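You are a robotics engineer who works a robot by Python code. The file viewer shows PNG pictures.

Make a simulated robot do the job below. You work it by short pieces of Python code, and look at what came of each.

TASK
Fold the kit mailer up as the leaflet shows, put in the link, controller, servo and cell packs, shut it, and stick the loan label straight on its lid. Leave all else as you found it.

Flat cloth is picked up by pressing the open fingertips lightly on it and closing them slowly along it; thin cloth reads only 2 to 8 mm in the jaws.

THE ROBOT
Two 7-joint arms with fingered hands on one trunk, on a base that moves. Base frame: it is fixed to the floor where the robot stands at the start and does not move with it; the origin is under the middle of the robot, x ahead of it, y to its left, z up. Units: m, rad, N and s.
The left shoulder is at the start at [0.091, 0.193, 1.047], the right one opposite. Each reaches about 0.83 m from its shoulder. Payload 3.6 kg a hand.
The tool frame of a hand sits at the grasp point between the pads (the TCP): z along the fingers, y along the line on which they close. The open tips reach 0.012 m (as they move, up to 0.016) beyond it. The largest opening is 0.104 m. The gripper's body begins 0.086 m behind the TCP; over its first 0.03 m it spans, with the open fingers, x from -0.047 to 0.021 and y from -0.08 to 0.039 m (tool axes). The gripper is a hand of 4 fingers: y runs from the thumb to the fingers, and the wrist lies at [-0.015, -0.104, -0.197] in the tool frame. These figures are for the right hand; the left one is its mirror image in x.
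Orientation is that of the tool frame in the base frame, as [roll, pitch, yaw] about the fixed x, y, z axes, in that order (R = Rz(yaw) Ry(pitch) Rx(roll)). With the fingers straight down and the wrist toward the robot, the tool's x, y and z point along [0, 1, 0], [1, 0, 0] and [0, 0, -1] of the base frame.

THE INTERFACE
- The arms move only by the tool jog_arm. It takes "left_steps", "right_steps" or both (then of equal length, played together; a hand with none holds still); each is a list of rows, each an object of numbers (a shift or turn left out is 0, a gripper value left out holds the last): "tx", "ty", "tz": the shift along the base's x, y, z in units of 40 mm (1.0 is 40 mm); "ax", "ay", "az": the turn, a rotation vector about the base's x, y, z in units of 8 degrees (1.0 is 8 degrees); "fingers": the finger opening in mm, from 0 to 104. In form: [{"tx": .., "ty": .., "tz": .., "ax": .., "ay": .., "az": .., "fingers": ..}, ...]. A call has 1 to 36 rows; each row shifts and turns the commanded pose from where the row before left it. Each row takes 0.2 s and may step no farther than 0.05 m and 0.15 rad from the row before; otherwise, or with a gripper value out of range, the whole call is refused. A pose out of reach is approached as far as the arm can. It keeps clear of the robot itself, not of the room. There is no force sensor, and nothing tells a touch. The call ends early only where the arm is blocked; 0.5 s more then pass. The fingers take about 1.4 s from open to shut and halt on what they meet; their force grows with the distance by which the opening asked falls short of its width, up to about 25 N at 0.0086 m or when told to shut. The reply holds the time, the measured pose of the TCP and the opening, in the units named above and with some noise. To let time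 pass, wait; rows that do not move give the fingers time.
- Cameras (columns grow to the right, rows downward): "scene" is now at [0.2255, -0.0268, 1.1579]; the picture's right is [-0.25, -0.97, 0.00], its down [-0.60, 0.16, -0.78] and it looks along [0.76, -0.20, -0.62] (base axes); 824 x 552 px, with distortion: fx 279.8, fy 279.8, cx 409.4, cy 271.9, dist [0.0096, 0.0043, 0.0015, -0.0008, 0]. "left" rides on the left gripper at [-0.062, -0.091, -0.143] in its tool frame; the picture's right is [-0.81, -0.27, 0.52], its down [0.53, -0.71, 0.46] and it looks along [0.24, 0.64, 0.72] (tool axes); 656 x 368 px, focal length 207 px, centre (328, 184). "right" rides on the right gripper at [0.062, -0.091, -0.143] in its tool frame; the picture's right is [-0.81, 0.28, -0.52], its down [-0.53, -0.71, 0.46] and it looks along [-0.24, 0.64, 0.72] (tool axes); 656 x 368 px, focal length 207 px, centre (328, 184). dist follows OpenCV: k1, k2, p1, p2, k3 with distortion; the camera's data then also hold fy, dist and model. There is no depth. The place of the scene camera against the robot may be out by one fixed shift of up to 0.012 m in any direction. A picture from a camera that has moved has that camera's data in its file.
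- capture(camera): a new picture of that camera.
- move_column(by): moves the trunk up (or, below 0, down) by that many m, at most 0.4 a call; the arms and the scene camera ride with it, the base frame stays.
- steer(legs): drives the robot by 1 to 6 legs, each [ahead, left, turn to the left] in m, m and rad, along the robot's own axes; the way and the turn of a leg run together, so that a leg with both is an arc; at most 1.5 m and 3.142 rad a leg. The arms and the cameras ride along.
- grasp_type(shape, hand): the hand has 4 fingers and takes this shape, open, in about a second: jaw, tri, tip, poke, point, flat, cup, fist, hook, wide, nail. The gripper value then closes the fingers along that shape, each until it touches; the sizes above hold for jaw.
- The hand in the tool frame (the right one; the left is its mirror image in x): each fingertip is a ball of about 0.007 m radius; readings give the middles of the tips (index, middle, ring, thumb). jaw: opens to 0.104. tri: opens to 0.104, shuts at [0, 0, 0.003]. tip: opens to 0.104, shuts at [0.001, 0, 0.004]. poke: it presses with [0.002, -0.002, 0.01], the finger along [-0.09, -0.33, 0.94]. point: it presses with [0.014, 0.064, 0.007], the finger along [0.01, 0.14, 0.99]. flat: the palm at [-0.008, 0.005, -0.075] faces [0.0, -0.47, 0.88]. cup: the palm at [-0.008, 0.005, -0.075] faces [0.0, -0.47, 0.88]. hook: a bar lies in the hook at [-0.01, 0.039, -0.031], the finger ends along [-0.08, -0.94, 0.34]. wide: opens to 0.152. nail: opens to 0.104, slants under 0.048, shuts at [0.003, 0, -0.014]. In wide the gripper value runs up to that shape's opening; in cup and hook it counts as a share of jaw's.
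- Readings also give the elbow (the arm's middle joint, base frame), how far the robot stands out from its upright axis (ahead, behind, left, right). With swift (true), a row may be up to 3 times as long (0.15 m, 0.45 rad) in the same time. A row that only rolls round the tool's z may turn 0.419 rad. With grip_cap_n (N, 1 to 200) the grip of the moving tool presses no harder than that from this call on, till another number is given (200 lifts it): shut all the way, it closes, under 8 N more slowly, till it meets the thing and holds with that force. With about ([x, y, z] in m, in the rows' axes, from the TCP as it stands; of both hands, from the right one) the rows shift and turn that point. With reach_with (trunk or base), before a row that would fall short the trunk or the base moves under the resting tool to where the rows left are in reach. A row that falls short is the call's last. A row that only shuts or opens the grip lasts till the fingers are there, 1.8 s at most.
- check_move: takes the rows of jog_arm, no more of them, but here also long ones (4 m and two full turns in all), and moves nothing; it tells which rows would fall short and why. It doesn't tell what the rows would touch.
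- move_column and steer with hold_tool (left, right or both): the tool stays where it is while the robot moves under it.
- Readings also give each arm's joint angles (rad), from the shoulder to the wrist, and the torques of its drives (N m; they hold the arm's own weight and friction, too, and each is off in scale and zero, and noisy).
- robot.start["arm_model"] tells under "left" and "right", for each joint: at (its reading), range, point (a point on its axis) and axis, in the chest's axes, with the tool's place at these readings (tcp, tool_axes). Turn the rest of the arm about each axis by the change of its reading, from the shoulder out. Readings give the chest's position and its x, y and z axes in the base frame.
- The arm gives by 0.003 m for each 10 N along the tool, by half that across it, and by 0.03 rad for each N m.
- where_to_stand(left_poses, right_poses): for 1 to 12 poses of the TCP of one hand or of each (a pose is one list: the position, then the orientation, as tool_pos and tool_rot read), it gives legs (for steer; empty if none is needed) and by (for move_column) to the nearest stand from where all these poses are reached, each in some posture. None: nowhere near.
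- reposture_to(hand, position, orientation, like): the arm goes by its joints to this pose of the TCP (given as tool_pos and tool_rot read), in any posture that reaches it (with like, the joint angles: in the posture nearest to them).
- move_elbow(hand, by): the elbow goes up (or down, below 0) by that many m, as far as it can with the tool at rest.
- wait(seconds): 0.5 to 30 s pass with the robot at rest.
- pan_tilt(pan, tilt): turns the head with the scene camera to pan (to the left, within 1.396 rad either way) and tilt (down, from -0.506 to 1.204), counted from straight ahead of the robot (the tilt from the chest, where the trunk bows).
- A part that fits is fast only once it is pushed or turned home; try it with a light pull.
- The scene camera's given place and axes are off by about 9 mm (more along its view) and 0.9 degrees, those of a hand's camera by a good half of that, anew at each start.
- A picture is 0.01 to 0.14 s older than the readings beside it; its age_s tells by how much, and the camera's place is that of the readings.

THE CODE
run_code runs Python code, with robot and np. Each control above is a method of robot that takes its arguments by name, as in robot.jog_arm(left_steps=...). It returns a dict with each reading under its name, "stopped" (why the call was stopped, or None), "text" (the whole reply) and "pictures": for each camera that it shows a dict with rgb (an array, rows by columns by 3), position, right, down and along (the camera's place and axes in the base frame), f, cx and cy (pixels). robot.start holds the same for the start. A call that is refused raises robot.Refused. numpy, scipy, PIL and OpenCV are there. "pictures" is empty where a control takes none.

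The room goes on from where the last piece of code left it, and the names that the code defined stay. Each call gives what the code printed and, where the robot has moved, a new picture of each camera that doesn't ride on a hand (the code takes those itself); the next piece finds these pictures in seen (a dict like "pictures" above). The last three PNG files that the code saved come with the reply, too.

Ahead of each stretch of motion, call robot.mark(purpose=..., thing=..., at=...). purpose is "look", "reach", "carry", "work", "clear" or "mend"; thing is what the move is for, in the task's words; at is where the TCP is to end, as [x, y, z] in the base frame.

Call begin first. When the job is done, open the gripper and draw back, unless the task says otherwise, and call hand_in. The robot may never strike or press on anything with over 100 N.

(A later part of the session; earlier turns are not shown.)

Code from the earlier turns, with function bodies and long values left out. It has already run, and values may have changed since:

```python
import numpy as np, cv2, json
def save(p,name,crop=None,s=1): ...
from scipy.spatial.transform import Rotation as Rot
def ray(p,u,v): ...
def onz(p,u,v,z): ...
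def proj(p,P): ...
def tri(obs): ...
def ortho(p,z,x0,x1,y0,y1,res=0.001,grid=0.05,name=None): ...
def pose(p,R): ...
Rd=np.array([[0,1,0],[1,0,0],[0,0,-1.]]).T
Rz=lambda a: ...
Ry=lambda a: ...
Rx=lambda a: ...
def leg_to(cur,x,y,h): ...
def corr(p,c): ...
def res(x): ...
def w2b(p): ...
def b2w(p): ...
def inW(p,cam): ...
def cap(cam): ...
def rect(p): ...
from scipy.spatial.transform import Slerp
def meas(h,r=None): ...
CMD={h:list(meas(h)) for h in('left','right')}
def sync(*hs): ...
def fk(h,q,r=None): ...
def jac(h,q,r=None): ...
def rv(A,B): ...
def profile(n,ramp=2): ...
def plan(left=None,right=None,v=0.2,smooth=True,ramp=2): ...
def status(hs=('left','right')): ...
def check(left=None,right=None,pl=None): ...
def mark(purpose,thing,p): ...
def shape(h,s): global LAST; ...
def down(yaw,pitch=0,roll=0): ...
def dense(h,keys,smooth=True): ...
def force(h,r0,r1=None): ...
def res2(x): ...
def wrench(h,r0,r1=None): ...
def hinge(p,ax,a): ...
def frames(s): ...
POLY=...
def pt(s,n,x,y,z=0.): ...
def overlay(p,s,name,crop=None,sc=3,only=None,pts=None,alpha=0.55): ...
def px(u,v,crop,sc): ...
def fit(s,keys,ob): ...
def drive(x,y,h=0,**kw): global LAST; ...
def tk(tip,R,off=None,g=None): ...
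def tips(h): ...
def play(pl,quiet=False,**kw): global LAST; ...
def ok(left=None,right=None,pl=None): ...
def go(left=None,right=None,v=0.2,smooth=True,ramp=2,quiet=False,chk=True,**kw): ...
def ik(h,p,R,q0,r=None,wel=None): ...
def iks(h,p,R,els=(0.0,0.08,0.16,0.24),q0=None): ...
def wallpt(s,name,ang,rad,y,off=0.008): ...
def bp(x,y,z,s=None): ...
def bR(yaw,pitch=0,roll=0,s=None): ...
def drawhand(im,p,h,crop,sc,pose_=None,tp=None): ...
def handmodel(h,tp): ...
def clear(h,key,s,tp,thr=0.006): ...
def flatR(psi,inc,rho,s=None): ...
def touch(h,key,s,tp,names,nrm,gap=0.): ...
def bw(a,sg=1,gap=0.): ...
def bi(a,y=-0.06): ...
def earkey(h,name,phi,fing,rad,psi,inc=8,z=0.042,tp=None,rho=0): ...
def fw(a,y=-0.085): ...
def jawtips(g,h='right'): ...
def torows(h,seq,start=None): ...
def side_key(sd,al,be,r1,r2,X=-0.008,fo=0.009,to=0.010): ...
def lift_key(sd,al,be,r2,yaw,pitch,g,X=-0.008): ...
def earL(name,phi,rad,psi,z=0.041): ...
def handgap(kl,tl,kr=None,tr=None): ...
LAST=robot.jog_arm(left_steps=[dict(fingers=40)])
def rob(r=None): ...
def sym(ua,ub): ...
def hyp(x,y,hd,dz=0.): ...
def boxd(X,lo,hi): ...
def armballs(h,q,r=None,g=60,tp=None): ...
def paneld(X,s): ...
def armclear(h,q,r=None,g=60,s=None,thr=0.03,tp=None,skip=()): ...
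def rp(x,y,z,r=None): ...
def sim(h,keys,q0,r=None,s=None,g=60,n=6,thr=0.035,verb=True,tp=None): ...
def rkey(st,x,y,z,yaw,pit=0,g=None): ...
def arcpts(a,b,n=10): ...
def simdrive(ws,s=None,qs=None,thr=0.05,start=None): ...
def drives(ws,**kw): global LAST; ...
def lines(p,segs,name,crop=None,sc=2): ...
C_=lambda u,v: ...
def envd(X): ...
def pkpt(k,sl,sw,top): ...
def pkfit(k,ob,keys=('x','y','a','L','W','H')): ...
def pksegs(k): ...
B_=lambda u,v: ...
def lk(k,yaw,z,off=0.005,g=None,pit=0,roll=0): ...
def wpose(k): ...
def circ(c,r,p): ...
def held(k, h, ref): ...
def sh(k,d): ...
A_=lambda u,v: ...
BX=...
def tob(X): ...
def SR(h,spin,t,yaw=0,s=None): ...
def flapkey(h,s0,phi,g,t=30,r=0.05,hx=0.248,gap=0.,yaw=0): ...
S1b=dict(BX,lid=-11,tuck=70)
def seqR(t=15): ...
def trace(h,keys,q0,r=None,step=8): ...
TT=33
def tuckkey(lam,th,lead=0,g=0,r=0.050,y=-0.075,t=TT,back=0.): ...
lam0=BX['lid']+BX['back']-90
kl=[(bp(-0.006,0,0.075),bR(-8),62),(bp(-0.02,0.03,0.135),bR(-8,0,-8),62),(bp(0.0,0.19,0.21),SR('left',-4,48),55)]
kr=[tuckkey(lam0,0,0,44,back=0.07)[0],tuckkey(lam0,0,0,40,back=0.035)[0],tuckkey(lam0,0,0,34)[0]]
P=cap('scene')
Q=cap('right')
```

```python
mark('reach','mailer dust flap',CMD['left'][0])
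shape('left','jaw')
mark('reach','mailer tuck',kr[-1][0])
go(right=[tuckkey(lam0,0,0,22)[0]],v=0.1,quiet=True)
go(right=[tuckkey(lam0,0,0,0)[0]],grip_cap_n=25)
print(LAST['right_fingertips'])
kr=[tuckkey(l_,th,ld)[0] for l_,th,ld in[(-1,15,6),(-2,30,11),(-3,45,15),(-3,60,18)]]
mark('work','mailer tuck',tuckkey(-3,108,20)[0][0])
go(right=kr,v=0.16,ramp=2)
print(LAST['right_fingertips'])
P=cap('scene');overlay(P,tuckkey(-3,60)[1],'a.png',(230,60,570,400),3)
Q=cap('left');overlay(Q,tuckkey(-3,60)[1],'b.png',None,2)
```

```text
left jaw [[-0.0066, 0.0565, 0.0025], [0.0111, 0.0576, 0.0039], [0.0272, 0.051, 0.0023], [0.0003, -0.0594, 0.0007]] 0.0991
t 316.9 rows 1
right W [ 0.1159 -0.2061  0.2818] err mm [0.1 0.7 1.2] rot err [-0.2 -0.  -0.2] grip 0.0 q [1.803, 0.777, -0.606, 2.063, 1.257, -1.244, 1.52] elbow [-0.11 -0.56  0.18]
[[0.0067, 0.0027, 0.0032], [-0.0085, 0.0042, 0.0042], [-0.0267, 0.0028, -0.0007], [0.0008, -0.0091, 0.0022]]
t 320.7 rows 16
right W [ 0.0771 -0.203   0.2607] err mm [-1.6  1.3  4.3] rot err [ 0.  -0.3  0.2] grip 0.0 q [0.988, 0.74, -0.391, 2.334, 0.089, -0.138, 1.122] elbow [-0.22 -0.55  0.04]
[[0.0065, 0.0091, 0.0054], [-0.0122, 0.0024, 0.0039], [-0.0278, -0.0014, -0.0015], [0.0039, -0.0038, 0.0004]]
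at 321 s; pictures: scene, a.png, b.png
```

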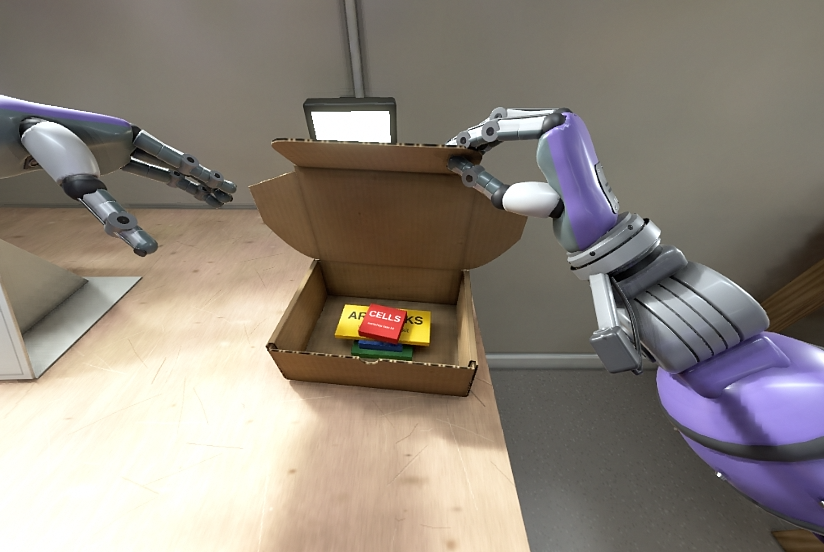

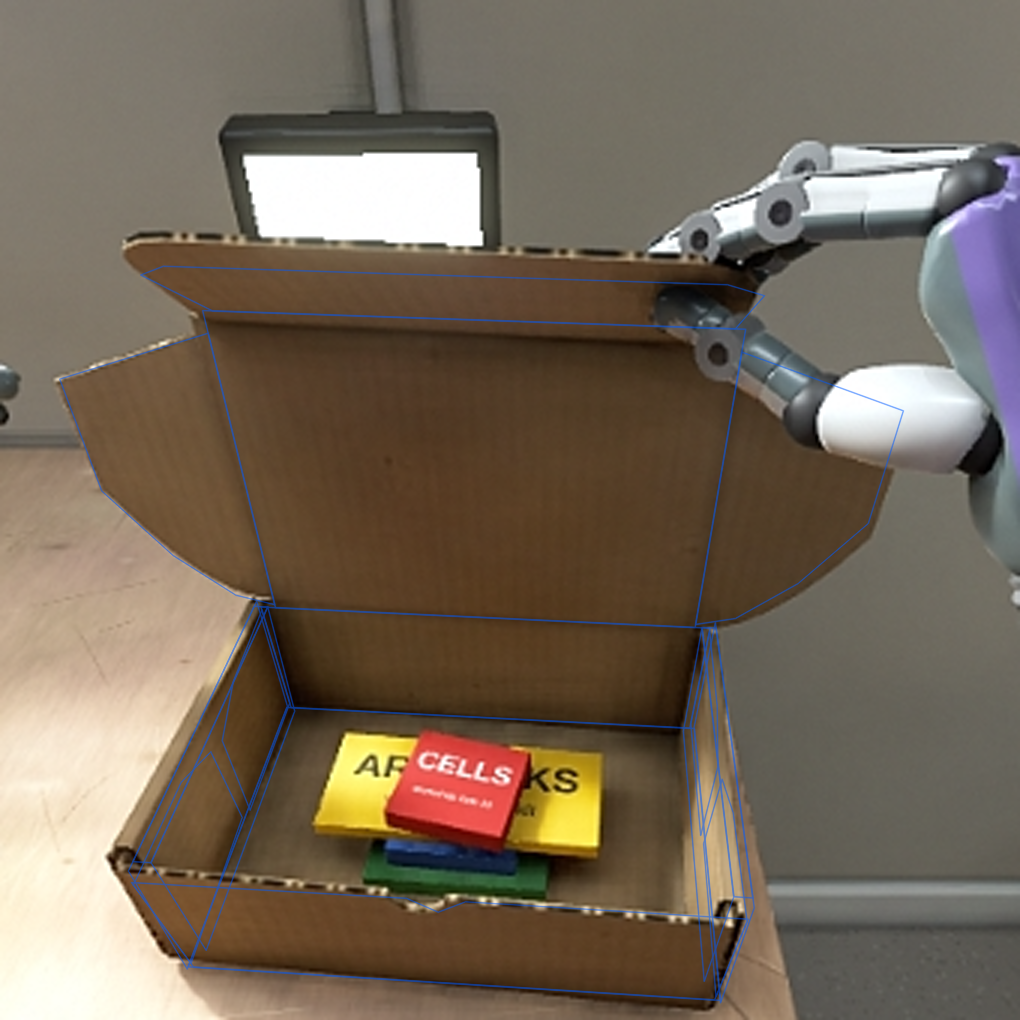

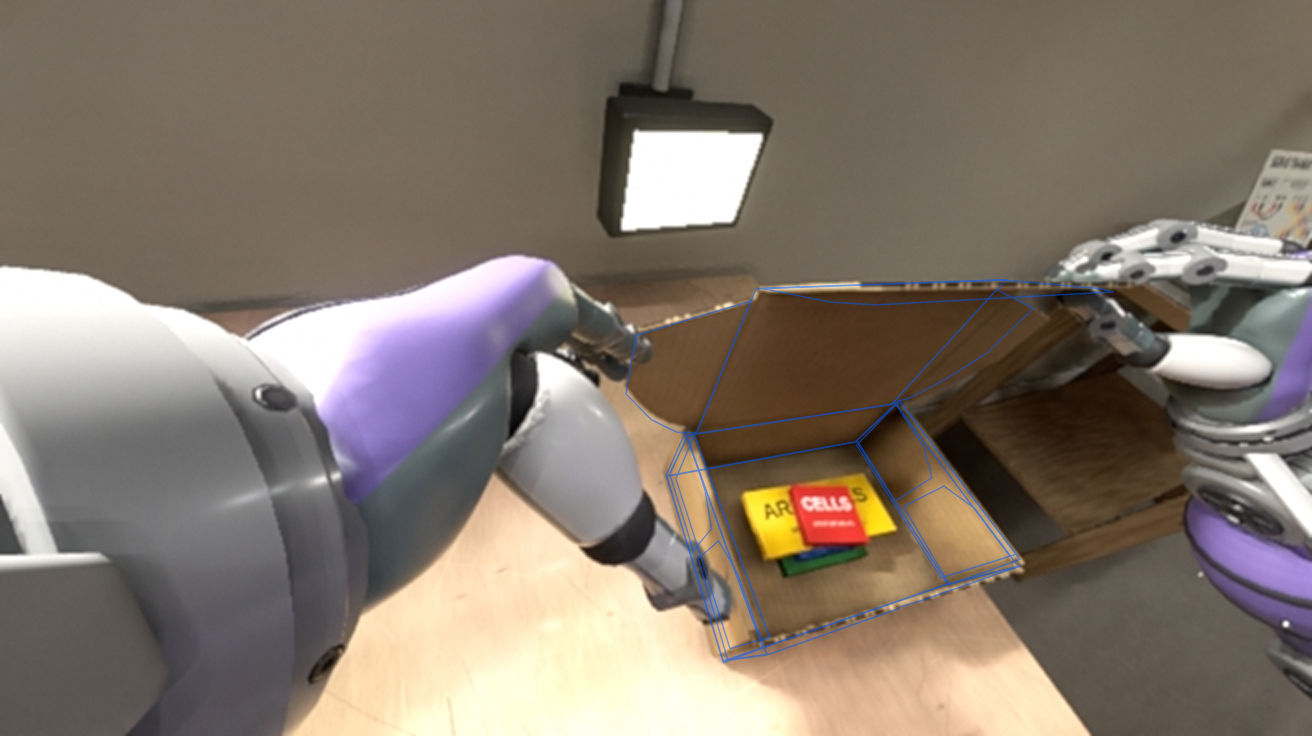

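```python
cr=(230,60)
def fitbox(P,obs,keys,s0,cr=(230,60),sc=3,extra=()):
    return fit(s0,keys,[(P,n,a,b,px(u,v,cr,sc)) for n,a,b,u,v in obs]+list(extra))
S=fitbox(P,[('base',-0.077,0.117,176,962),('base',-0.077,-0.117,716,1008),('lid',0.305,0.107,191,317),('duL',0.274,0.176,56,380),('lid',0.155,0.107,270,603),('lid',0.155,-0.107,697,629),('tuck',0.375,0.088,148,235)],['x','y','yaw','lid','tuck'],dict(BX,tuck=50),extra=[(Q,'lid',0.305,0.107,(757/2,288/2)),(Q,'tuck',0.375,0.088,(862/2,284/2))])
for k in('x','y','yaw'): BX[k]=S[k]
Fi=np.linalg.inv(frames(S)['tuck']);print([(Fi@np.r_[t,1])[:3].round(4) for t in tips('right')])
```

```text
fit {'x': 0.043, 'y': -0.12, 'yaw': -4.7879, 'lid': -3.7037, 'tuck': 52.7182} res [0.1, 0.5, -2.7, -0.7, 1.6, -2.5, -0.4, -1.1, -0.0, 1.0, -2.6, 0.5, 1.1, 0.3, -3.2, -0.3, 4.6, 0.1]
[array([ 0.3644, -0.0717, -0.0039]), array([ 0.3479, -0.0829, -0.0044]), array([ 0.3369, -0.0958, -0.0055]), array([ 0.3593, -0.0774,  0.0079])]
at 321 s; pictures: none, as the robot has not moved
```

```python
kr=[tuckkey(l_,th,ld,r=0.052)[0] for l_,th,ld in[(-3,80,16),(-3,100,14),(-3,116,12)]]
k,s=tuckkey(-3,116,12,r=0.052);print(clear('right',k,s,jawtips(3),0.012))
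sim('right',kr,LAST['right_joint angles'],None,None)
go(right=kr,v=0.16,ramp=2)
print(LAST['right_fingertips'])
S=dict(BX,lid=-3.7,tuck=109)
P=cap('scene');overlay(P,S,'a.png',(230,60,570,400),3)
Q=cap('left');overlay(Q,S,'b.png',(280,100,656,368),3)
```

```text
['tuck:I0 -2']
[ 0.068 -0.2    0.24 ] q [ 0.86  0.6  -0.35  2.21 -0.08  0.24  0.93] err 0.000 el [-0.24 -0.52  0.  ] {}
[ 0.067 -0.2    0.222] q [ 0.87  0.51 -0.34  2.   -0.18  0.64  0.76] err 0.000 el [-0.24 -0.49 -0.01] {}
[ 0.071 -0.2    0.208] q [ 0.93  0.44 -0.35  1.81 -0.24  0.95  0.62] err 0.000 el [-0.22 -0.48 -0.01] {'table:cam': 30}
t 326.0 rows 12
right W [ 0.0704 -0.1997  0.2123] err mm [-0.6  0.4  4.8] rot err [ 0.2 -0.2  0.2] grip 0.0 q [0.929, 0.419, -0.316, 1.822, -0.278, 0.944, 0.663] elbow [-0.22 -0.47 -0.02]
[[0.0057, 0.0056, 0.003], [-0.0112, 0.003, 0.0041], [-0.0273, 0.0011, -0.0013], [0.0002, -0.0071, 0.0022]]
at 327 s; pictures: scene, a.png, b.png
```

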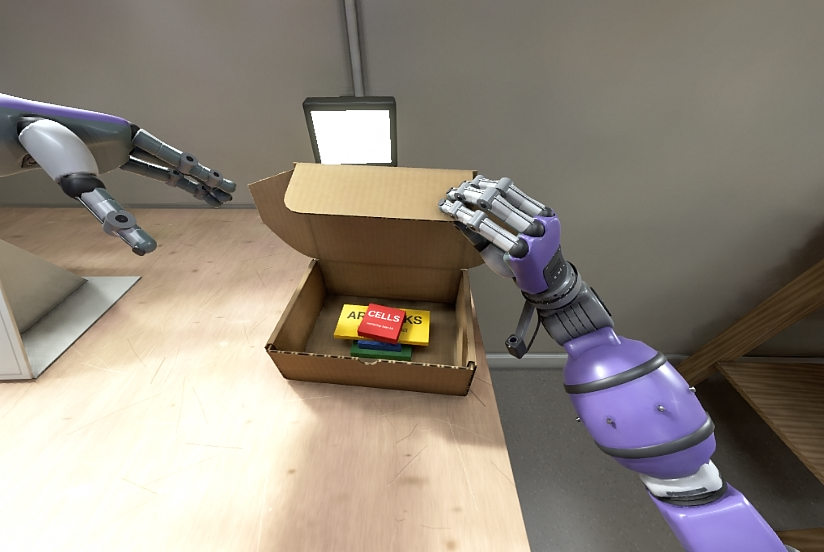

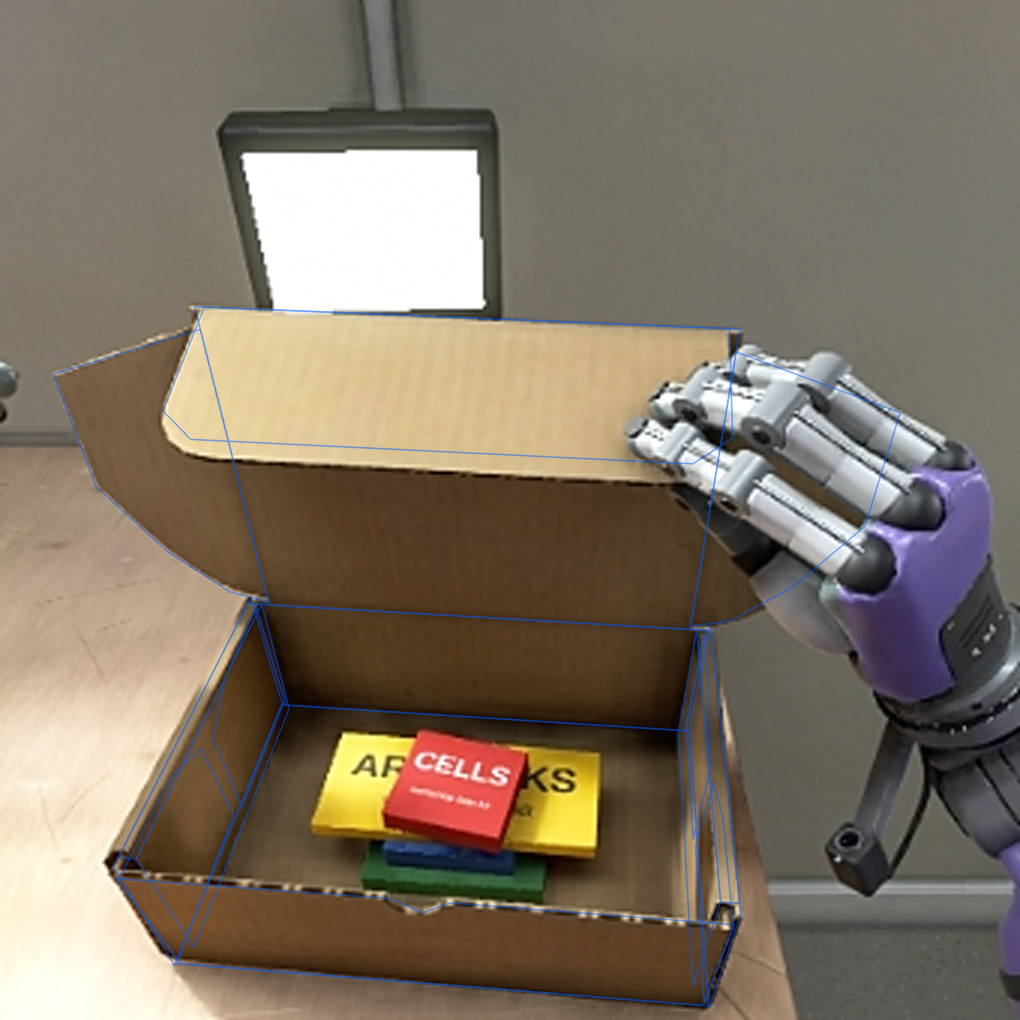

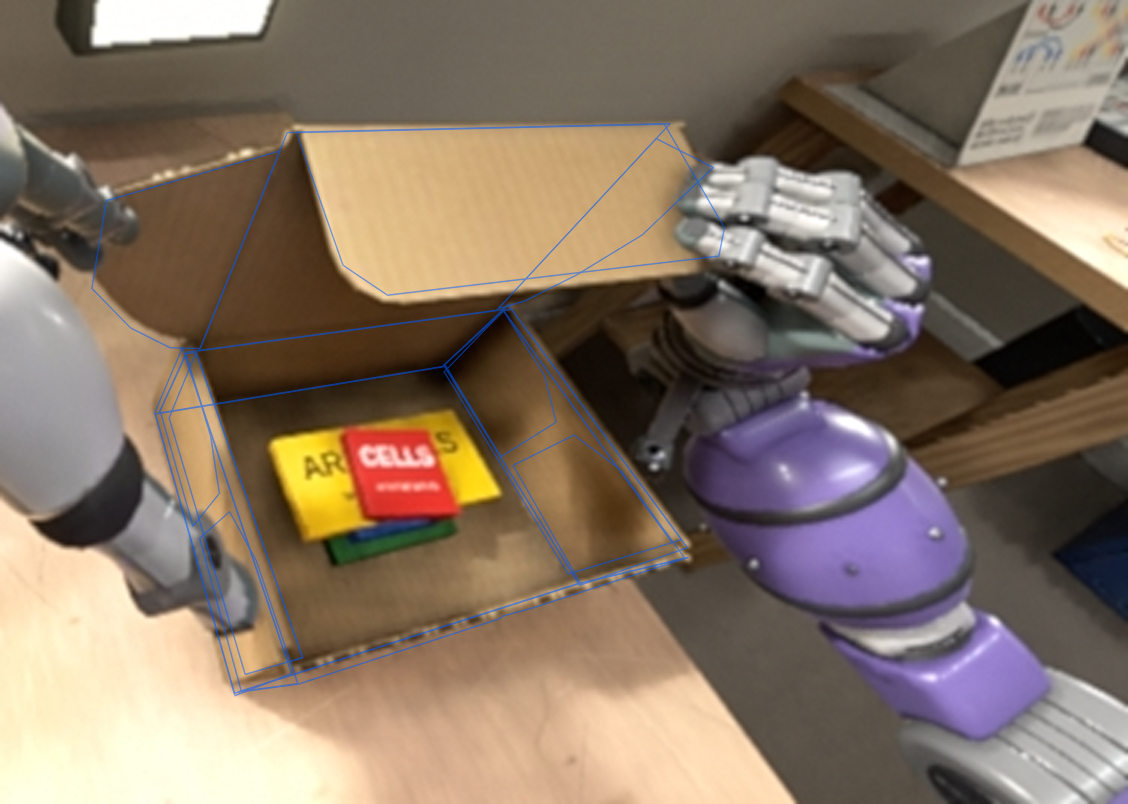

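```python
S1b=dict(BX,lid=-9-(BX['back']-90),tuck=74)
KR1=[tuckkey(-5,95,6,r=0.052)[0],tuckkey(-9,75,0,r=0.052)[0]]
def flapseq(h,t=38):
    sg=1 if h=='left' else -1
    return [flapkey(h,S1b,phi,g,t=t,gap=gp)[0] for phi,g,gp in[(0,50,0.008),(20,50,0),(45,50,0),(70,50,0),(90,50,0),(110,47,0),(128,42,0),(146,33,0)]]
FL=flapseq('left');FR=flapseq('right')
KL1=[(bp(0.09,0.205,0.215),SR('left',-8,40),52),(bp(0.15,0.185,0.19),SR('left',-9,38),50),FL[0]]
KR2=[tuckkey(-9,75,0,40,r=0.052,back=0.05)[0],(bp(0.10,-0.185,0.262),SR('right',20,36),50),(bp(0.155,-0.175,0.215),SR('right',-9,38),50),FR[0]]
sim('left',KL1,LAST['left_joint angles'],None,S1b,thr=0.02);
for k in FL: print(tob(k[0]).round(3),end=' ')
print();q=sim('right',KR1,LAST['right_joint angles'],None,None);sim('right',KR2,q,None,S1b,thr=0.02,n=8)
trace('right',KR1+KR2+FR,LAST['right_joint angles']);trace('left',KL1+FL,LAST['left_joint angles'])
print(ok(right=KR1+KR2+FR),ok(left=KL1+FL))
```

```text
[0.15  0.077 0.215] q [ 1.72  1.02 -0.57  1.54  1.79 -1.35  0.69] err 0.000 el [-0.17  0.29  0.19] {'box.duL:I0': 14}
[0.208 0.052 0.19 ] q [ 1.79  0.84 -0.64  1.31  1.71 -1.32  0.61] err 0.000 el [-0.12  0.25  0.19] {'box.duL:T0': 4}
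[0.204 0.026 0.163] q [ 1.72  0.84 -0.65  1.4   1.68 -1.24  0.66] err 0.000 el [-0.13  0.25  0.17] {'box.duL:T1': 10, 'box.duL:T2': 8, 'box.duL:T3': 8}
[0.148 0.159 0.163] [0.116 0.16  0.168] [0.096 0.152 0.172] [0.08  0.136 0.174] [0.074 0.119 0.175] [0.072 0.102 0.175] [0.074 0.086 0.175] [0.079 0.073 0.174] 
[ 0.072 -0.2    0.228] q [ 0.85  0.56 -0.34  2.14 -0.16  0.34  0.94] err 0.000 el [-0.25 -0.51 -0.  ] {}
[ 0.087 -0.201  0.249] q [ 1.04  0.76 -0.43  2.35  0.13 -0.3   1.2 ] err 0.000 el [-0.22 -0.56  0.05] {}
[ 0.058 -0.241  0.26 ] q [ 0.88  0.91 -0.24  2.45  0.19 -0.24  1.27] err 0.000 el [-0.26 -0.59  0.07] {'box.tuck:I0': 17, 'box.tuck:M0': 17}
[ 0.127 -0.313  0.262] q [ 1.54  1.2  -0.55  2.12  1.34 -0.72  1.13] err 0.000 el [-0.22 -0.64  0.19] {}
[ 0.183 -0.307  0.215] q [ 1.8   0.91 -0.72  1.69  1.52 -1.18  1.11] err 0.000 el [-0.13 -0.59  0.19] {}
[ 0.177 -0.291  0.163] q [ 1.68  0.92 -0.75  1.77  1.45 -1.07  1.14] err 0.000 el [-0.15 -0.59  0.17] {'box.duR:T0': 14, 'box.duR:T1': 12, 'box.duR:T2': 8, 'box.duR:T3': 8}
err 0.000 maxstep 0.25 min|q6| 0.01 elbow-table 0.148 qmin [ 0.8  0.4 -0.8  1.7 -0.3 -1.2  0.7] qmax [ 1.8  1.2 -0.2  2.4  1.5  0.9  1.6] end [ 1.7  0.8 -0.8  2.1  1.2 -1.2  1.6]
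err 0.000 maxstep 0.17 min|q6| 1.14 elbow-table 0.097 qmin [ 1.5  0.8 -0.7  1.3  1.6 -1.3  0.6] qmax [ 1.8  1.4 -0.5  2.   1.8 -1.1  1.1] end [ 1.6  0.9 -0.7  1.9  1.6 -1.1  1.1]
True True
at 329 s; pictures: scene
```

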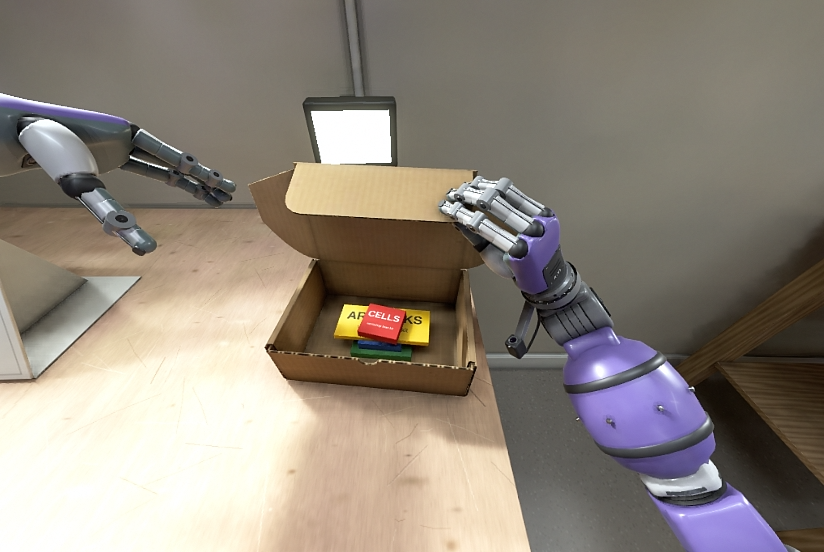

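```python
S1b=dict(BX,lid=-8-(BX['back']-90),tuck=103)
def flapseq(h,t=36,hx=0.243):
    return [flapkey(h,S1b,phi,g,t=t,gap=gp,hx=hx,r=r_)[0] for phi,g,gp,r_ in[(0,50,0.008,0.056),(20,50,0,0.056),(45,54,0,0.056),(70,56,0,0.055),(90,54,0,0.053),(110,50,0,0.052),(128,44,0,0.05),(146,33,0,0.05)]]
FL=flapseq('left')
for k,phi in zip(FL,(0,20,45,70,90,110,128,146)): print(phi,clear('left',k,dict(S1b,duL=phi),jawtips(k[2],'left'),0.012))
KL1=[(bp(0.085,0.208,0.212),SR('left',-8,40),52),(bp(0.15,0.196,0.185),SR('left',-8,36),50),FL[0]]
sim('left',KL1,LAST['left_joint angles'],None,S1b,thr=0.025)
mark('reach','mailer dust flap',FL[0][0])
go(left=KL1,right=[tuckkey(-8,106,10,r=0.052)[0]],v=0.15,ramp=2)
mark('work','mailer dust flap',FL[-1][0])
go(left=FL[1:4],v=0.08,ramp=2)
print(LAST['left_fingertips'])
S=dict(S1b,duL=70)
P=cap('scene');overlay(P,S,'a.png',(200,80,540,420),3)
Q=cap('left');overlay(Q,S,'b.png',None,2)
```

```text
0 ['duL:T2 8']
20 ['duL:T1 -0']
45 ['duL:T0 0']
70 ['duL:T0 -0']
90 ['lid:I0 8', 'duL:T0 -0']
110 ['lid:I0 4', 'duL:T0 0']
128 ['lid:I0 4', 'duL:T0 -0']
146 ['lid:M0 2', 'tuck:T5 3', 'duL:T0 -0']
[0.145 0.08  0.212] q [ 1.7   1.05 -0.56  1.56  1.8  -1.34  0.68] err 0.000 el [-0.17  0.3   0.19] {'box.duL:I0': 14}
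[0.209 0.063 0.185] q [ 1.75  0.86 -0.61  1.29  1.74 -1.3   0.57] err 0.000 el [-0.13  0.26  0.18] {'box.duL:T0': 12}
[0.201 0.032 0.16 ] q [ 1.67  0.86 -0.63  1.41  1.71 -1.21  0.63] err 0.000 el [-0.14  0.26  0.16] {'box.duL:T0': 16, 'box.duL:T1': 12, 'box.duL:T2': 8}
t 331.4 rows 9
left W [0.2011 0.0344 0.1578] err mm [-0.2  2.1 -1.8] rot err [-0.1  0.2 -0.3] grip 0.0503 q [1.669, 0.857, -0.621, 1.414, 1.714, -1.216, 0.63] elbow [-0.13  0.26  0.16]
right W [ 0.0797 -0.2018  0.2226] err mm [-0.4 -0.9  2.8] rot err [-0.  -0.1 -0.1] grip 0.0005 q [0.888, 0.49, -0.33, 1.986, -0.215, 0.602, 0.829] elbow [-0.23 -0.49 -0.01]
t 333.5 rows 8
left W [0.131  0.0108 0.1695] err mm [ 0.5 -0.   0.2] rot err [ 0.1  0.2 -0.4] grip 0.0587 q [1.527, 1.03, -0.555, 1.785, 1.724, -1.134, 0.843] elbow [-0.18  0.29  0.16]
[[-0.0059, 0.0346, 0.0039], [0.0119, 0.0345, 0.0041], [0.0261, 0.0356, 0.0005], [0.0006, -0.0382, 0.0029]]
at 334 s; pictures: scene, a.png, b.png
```

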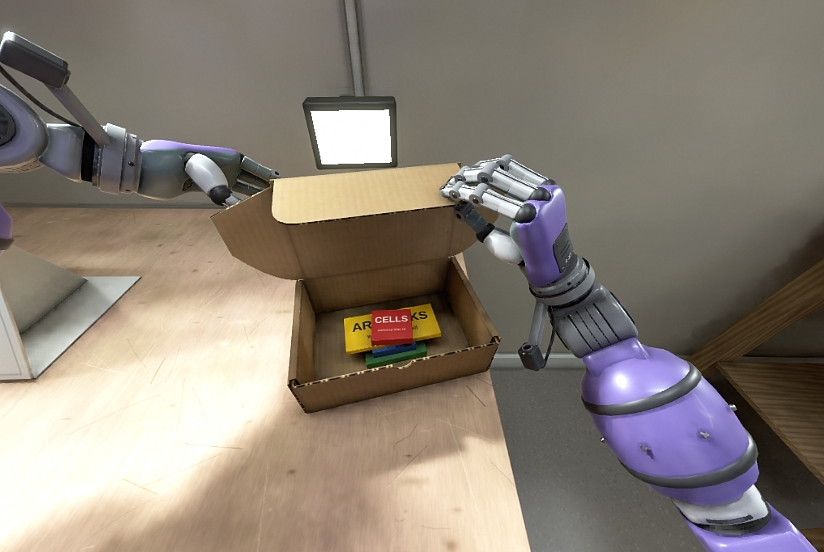

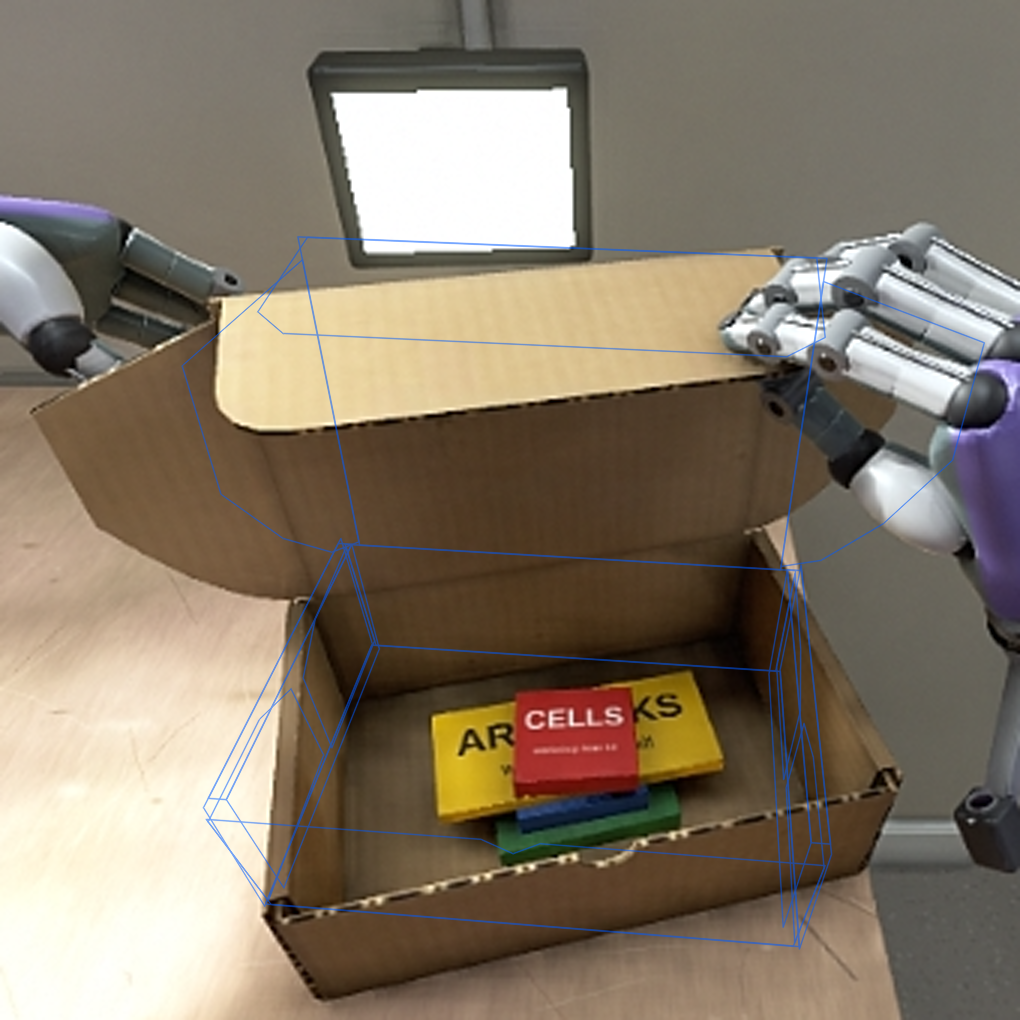

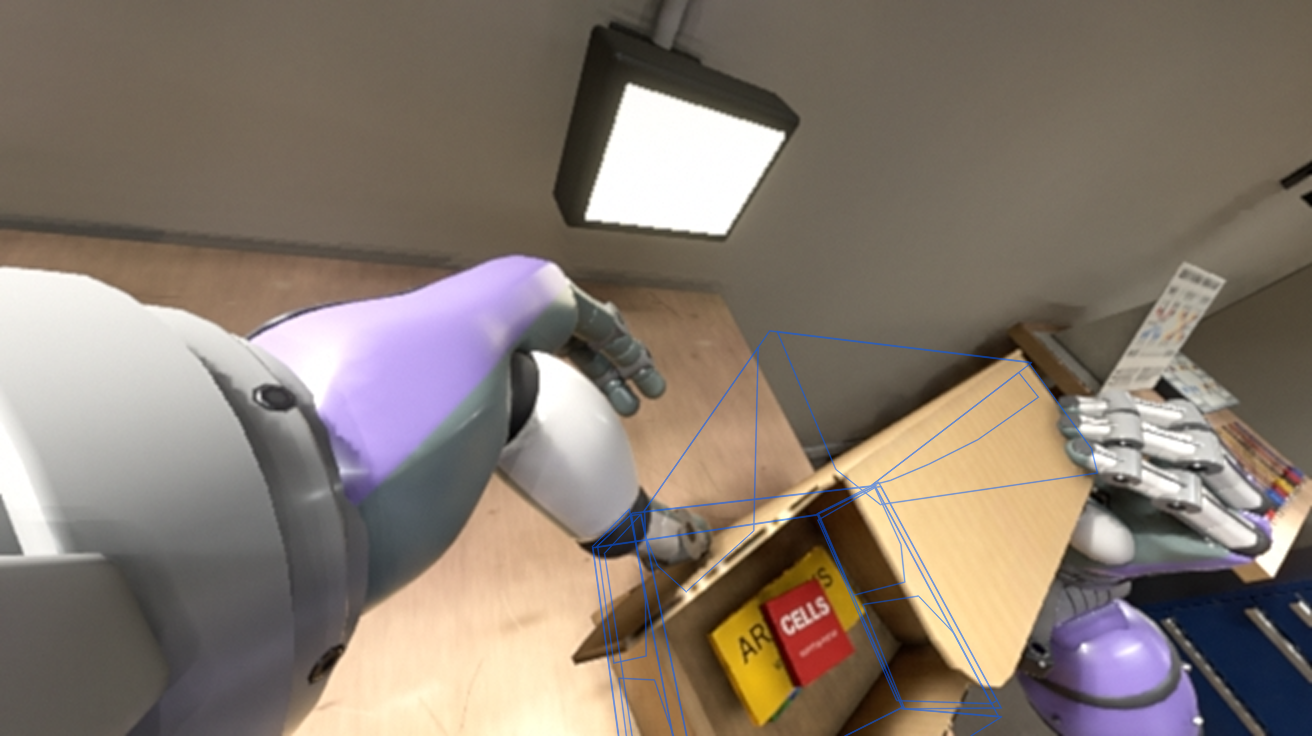

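```python
cr=(200,80)
S=fitbox(P,[('base',-0.077,0.117,316,999),('base',-0.077,-0.117,862,871),('lid',0.305,0.107,210,299),('lid',0.305,-0.107,781,249),('duL',0.274,0.176,32,411),('duL',0.22,0.176,98,526),('lid',0.155,-0.107,745,533),('tuck',0.375,0.088,255,432)],['x','y','yaw','lid','tuck','duL'],dict(S1b,yaw=15,duL=10),cr=cr,extra=[(Q,'duL',0.274,0.176,(574/2,660/2)),(Q,'lid',0.305,0.107,(842/2,476/2)),(Q,'lid',0.305,-0.107,(1020/2,350/2))])
print([pt(S,'base',a,b)[:2].round(3) for a,b in POLY['base']])
overlay(P,S,'a.png',(200,130,540,430),3.5)
save(P,'b.png',(270,255,330,305),16)
Fi=np.linalg.inv(frames(S)['tuck']);print([(Fi@np.r_[t,1])[:3].round(4) for t in tips('right')])
Fi=np.linalg.inv(frames(S)['duL']);print([(Fi@np.r_[t,1])[:3].round(4) for t in tips('left')])
```

```text
fit {'x': 0.0368, 'y': -0.127, 'yaw': 13.4915, 'lid': -0.3208, 'tuck': 99.8758, 'duL': 2.0339} res [0.6, 1.1, -4.0, 0.9, -3.7, 1.2, -2.9, 0.3, -3.4, -1.6, -3.4, -1.4, -3.1, 0.8, -1.1, 0.5, 13.4, -6.1, -7.9, 6.2, -3.2, 2.7]
[array([-0.011, -0.259]), array([-0.065, -0.031]), array([0.084, 0.005]), array([ 0.139, -0.223])]
[array([ 0.359 , -0.0765, -0.0064]), array([ 0.3473, -0.0883, -0.0067]), array([ 0.3428, -0.1065, -0.0065]), array([ 0.3537, -0.0816,  0.0058])]
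[array([ 0.2423,  0.0919, -0.0788]), array([ 0.228 ,  0.1023, -0.0803]), array([ 0.2186,  0.1129, -0.084 ]), array([ 0.2487,  0.1218, -0.0124])]
at 334 s; pictures: a.png, b.png
```

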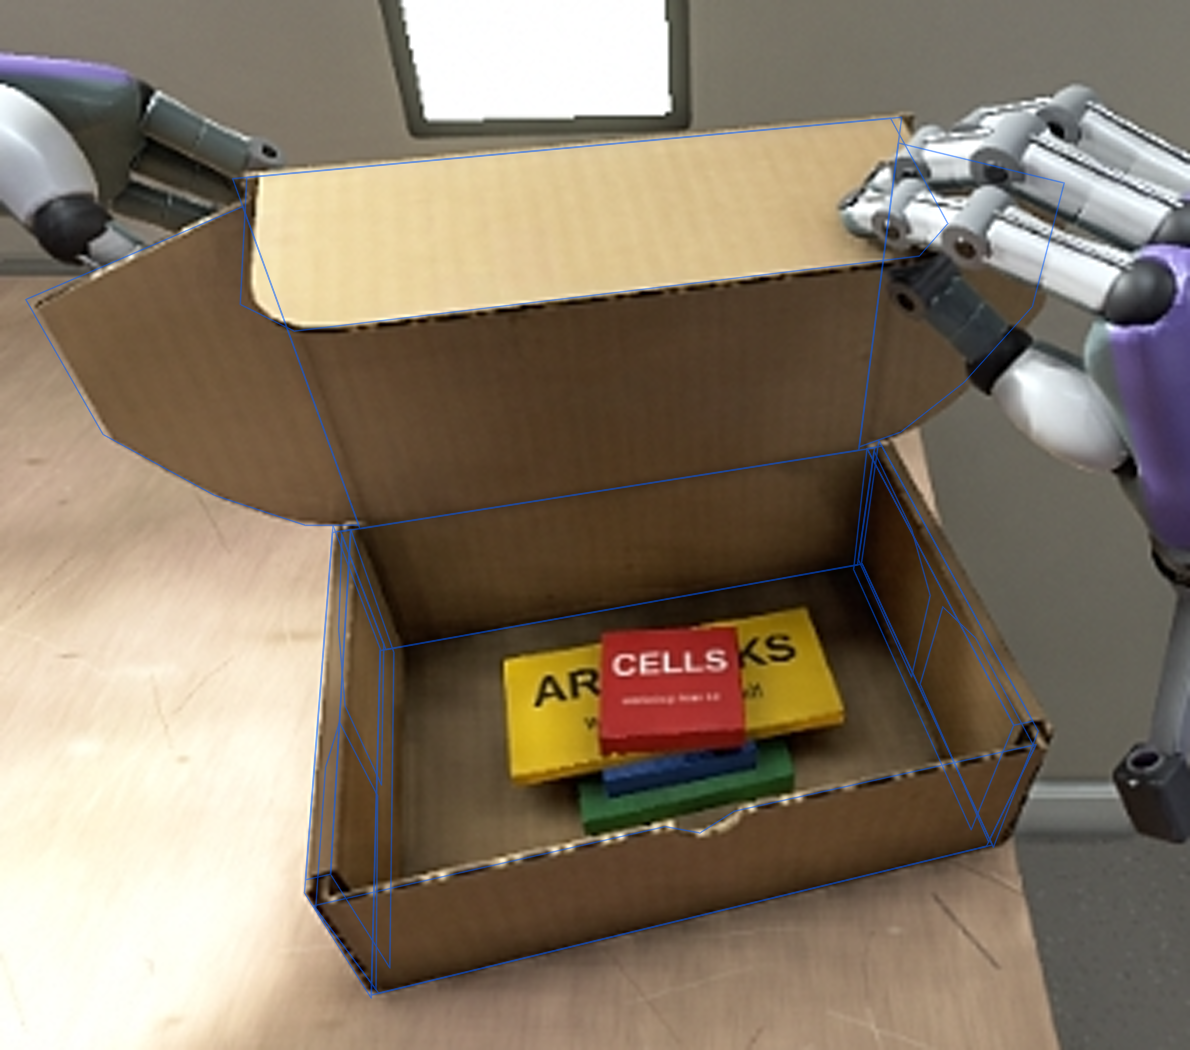

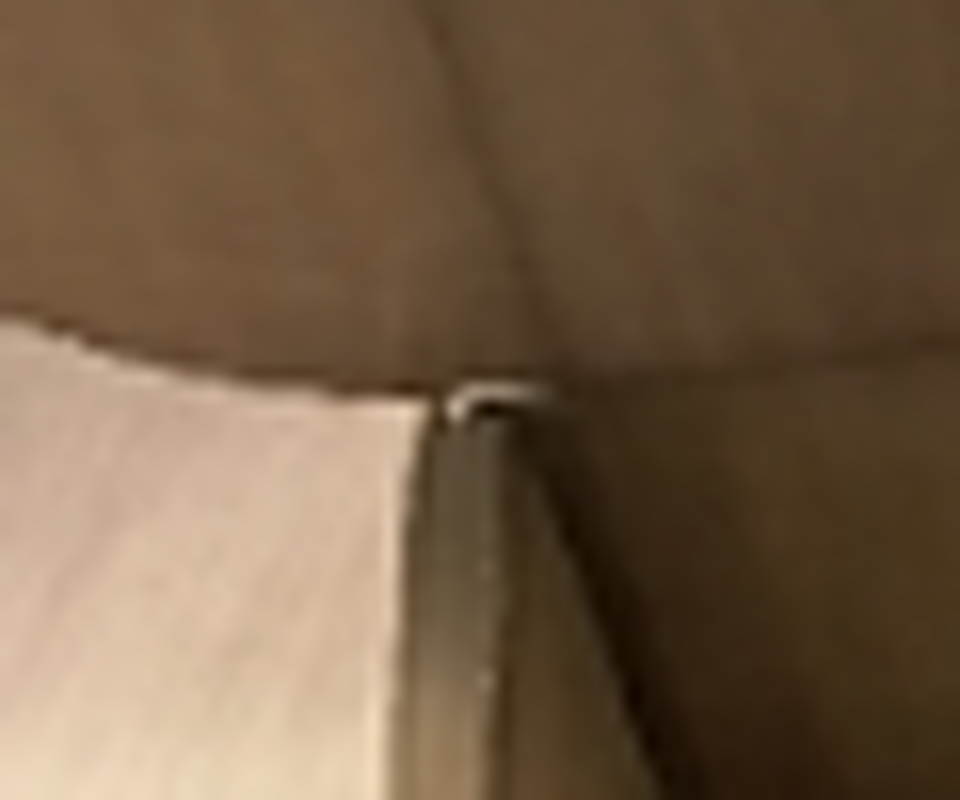

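```python
for k in('x','y','yaw'): BX[k]=S[k]
B0=BX['back']-90
def pinchkey(h,lam,phi,psi,g=0,t=38,r=0.046,hx=0.260,back=0.,co=1.):
    n='duL' if h=='left' else 'duR';sg=1 if h=='left' else -1
    s=dict(BX,lid=lam-B0,tuck=73,duL=phi,duR=phi)
    R_=Rz(BX['yaw'])@Ry(-lam*co)@Rz(sg*psi)@Rx(-sg*(90-t))@Rd
    return tk(pt(s,n,hx,sg*(0.107+r)),R_,[0,0,0.003+back],g),s
SEQ=[(0,0,0),(-3,12,22),(-5,35,48),(-5,60,60),(-5,82,63),(-3,100,65),(15,100,65),(34,100,65)]
for a_ in SEQ:
    k,s=pinchkey('left',*a_);k2,_=pinchkey('right',*a_);print(a_,tob(k[0]).round(3),clear('left',k,s,jawtips(3,'left'),0.012),handgap(k,k2,jawtips(3,'left'),jawtips(3)) if False else '')
st=(*bp(-0.58,0,0)[:2],BX['yaw']);r_=hyp(*st);print(st)
S0b=dict(BX,lid=-1,tuck=73,duL=0,duR=0)
p_,R_=CMD['left'];KL=[(p_-R_[:,2]*0.04+R_[:,1]*0.008,R_,50),(p_-R_[:,2]*0.09+R_[:,1]*0.004,R_,44),pinchkey('left',0,0,0,40,back=0.05)[0]]
p_,R_=CMD['right'];KR=[(p_-R_[:,2]*0.055+[0,0,0.008],R_,44),(bp(0.035,-0.18,0.235),SR('right',45,36),44),pinchkey('right',0,0,0,40,back=0.05)[0]]
ql_=sim('left',KL,LAST['left_joint angles'],None,S0b,thr=0.02);qr_=sim('right',KR,LAST['right_joint angles'],None,S0b,thr=0.02,n=8)
print(ok(left=KL,right=KR))
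for h,q_ in(('left',ql_),('right',qr_)):
    k=pinchkey(h,0,0,0,40,back=0.05)[0]
    for s_ in arcpts((*rob()[0][:2],rob()[1]),st,4): q_=ik(h,k[0],k[1],q_,hyp(*s_))[0]
    sim(h,[pinchkey(h,*a_)[0] for a_ in SEQ],q_,r_,None,n=3)
```

```text
(0, 0, 0) [0.076 0.155 0.186] ['duL:T0 -1'] 
(-3, 12, 22) [0.071 0.154 0.186] ['duL:R0 -3'] 
(-5, 35, 48) [0.057 0.146 0.188] ['duL:R0 -4'] 
(-5, 60, 60) [0.043 0.131 0.189] ['duL:T0 -1'] 
(-5, 82, 63) [0.038 0.114 0.19 ] ['duL:I0 -2'] 
(-3, 100, 65) [0.034 0.1   0.188] ['duL:I0 -4'] 
(15, 100, 65) [0.002 0.1   0.17 ] ['duL:I0 -4'] 
(34, 100, 65) [-0.023  0.1    0.141] ['duL:I0 -4'] 
(np.float64(-0.5271731421347511), np.float64(-0.26230942939667445), 13.491466588875829)
[0.144 0.042 0.191] q [ 1.59  1.02 -0.54  1.66  1.78 -1.22  0.76] err 0.000 el [-0.18  0.29  0.17] {'box.lid:T0': 16, 'box.duL:T0': 8}
[0.148 0.082 0.221] q [ 1.68  1.03 -0.51  1.53  1.83 -1.34  0.69] err 0.000 el [-0.17  0.29  0.19] {}
[0.065 0.08  0.217] q [ 1.34  1.69 -0.51  2.19  1.78 -0.64  1.12] err 0.000 el [-0.33  0.35  0.28] {'box.duL:T0': 14}
[ 0.048 -0.245  0.219] q [ 0.74  0.59 -0.2   2.08 -0.15  0.67  0.85] err 0.000 el [-0.28 -0.52 -0.01] {'box.front:cam': 16, 'box.tuck:I0': -9, 'box.efR:cam': 17, 'box.soR:cam': 17, 'box.tuck:M0': -4}
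[ 0.113 -0.294  0.235] q [ 1.68  1.31 -1.04  2.01 -0.06  0.28  2.17] err 0.000 el [-0.23 -0.65  0.21] {}
[ 0.156 -0.299  0.217] q [ 2.97  0.89 -2.48  1.62 -0.07  0.61  3.  ] err 0.003 el [-0.17 -0.58  0.38] {}
15 rows: right hand would fall short: row 15 (row 15: joint 1, 7 at its end (1 is at the shoulder); short by 0.003 m and 0.07 rad; another posture of the arm reaches the last pose; with reach_with the robot looks for a place from which the rows are in reach)
left fingertips at the last pose, as now bent (base frame): [[0.885, -0.415, 1.018], [0.88, -0.406, 1.005], [0.877, -0.394, 0.994], [0.816, -0.439, 1.014]]
right fingertips at the last pose, as now bent (base frame): [[0.998, -0.776, 1.021], [1.0, -0.786, 1.008], [1.004, -0.802, 0.999], [0.987, -0.785, 1.017]]
False
[0.074 0.042 0.186] q [ 1.75  0.83 -0.72  1.5   1.56 -1.04  0.76] err 0.000 el [-0.33  0.21  0.18] {}
[0.07  0.04  0.186] q [ 1.73  0.89 -0.76  1.81  1.07 -1.09  1.47] err 0.000 el [-0.34  0.22  0.18] {}
[0.058 0.029 0.188] q [ 1.78  0.77 -0.84  2.02  0.63 -1.56  2.05] err 0.000 el [-0.31  0.2   0.17] {}
[0.049 0.011 0.189] q [ 1.84  0.64 -0.92  2.06  0.48 -1.84  2.24] err 0.000 el [-0.27  0.17  0.18] {}
[ 0.047 -0.007  0.19 ] q [ 1.86  0.56 -0.96  2.05  0.43 -1.94  2.3 ] err 0.000 el [-0.26  0.15  0.18] {}
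[ 0.047 -0.022  0.188] q [ 1.86  0.51 -1.    2.06  0.37 -1.99  2.36] err 0.000 el [-0.25  0.14  0.18] {}
[ 0.016 -0.029  0.17 ] q [ 1.73  0.61 -1.19  2.29 -0.04 -1.93  2.54] err 0.000 el [-0.28  0.16  0.14] {}
[-0.009 -0.035  0.141] q [ 1.6   0.67 -1.46  2.3  -0.6  -1.85  2.76] err 0.000 el [-0.31  0.16  0.11] {}
[ 0.147 -0.26   0.186] q [ 2.88  0.78 -2.54  1.5   0.06  0.42  3.  ] err 0.000 el [-0.15 -0.58  0.38] {}
[ 0.142 -0.26   0.186] q [ 2.97  0.85 -2.48  1.81  1.32 -0.29  1.94] err 0.022 el [-0.17 -0.6   0.39] {}
[ 0.127 -0.256  0.188] q [ 2.93  0.77 -2.3   2.02  0.92 -0.93  2.69] err 0.000 el [-0.16 -0.58  0.4 ] {}
[ 0.11  -0.244  0.189] q [ 2.93  0.62 -2.26  2.06  0.98 -1.19  2.93] err 0.000 el [-0.15 -0.54  0.42] {}
[ 0.1  -0.23  0.19] q [ 2.92  0.55 -2.22  2.05  1.02 -1.28  3.  ] err 0.000 el [-0.15 -0.52  0.42] {}
[ 0.093 -0.216  0.188] q [ 2.75  0.56 -2.03  2.06  0.93 -1.48  3.  ] err 0.000 el [-0.12 -0.51  0.39] {}
[ 0.063 -0.224  0.17 ] q [ 2.24  0.67 -1.72  2.29  0.27 -1.88  3.  ] err 0.000 el [-0.1  -0.53  0.26] {}
[ 0.038 -0.23   0.141] q [ 1.91  0.66 -1.79  2.3  -0.42 -1.98  3.  ] err 0.000 el [-0.11 -0.53  0.17] {}
at 334 s; pictures: scene
```

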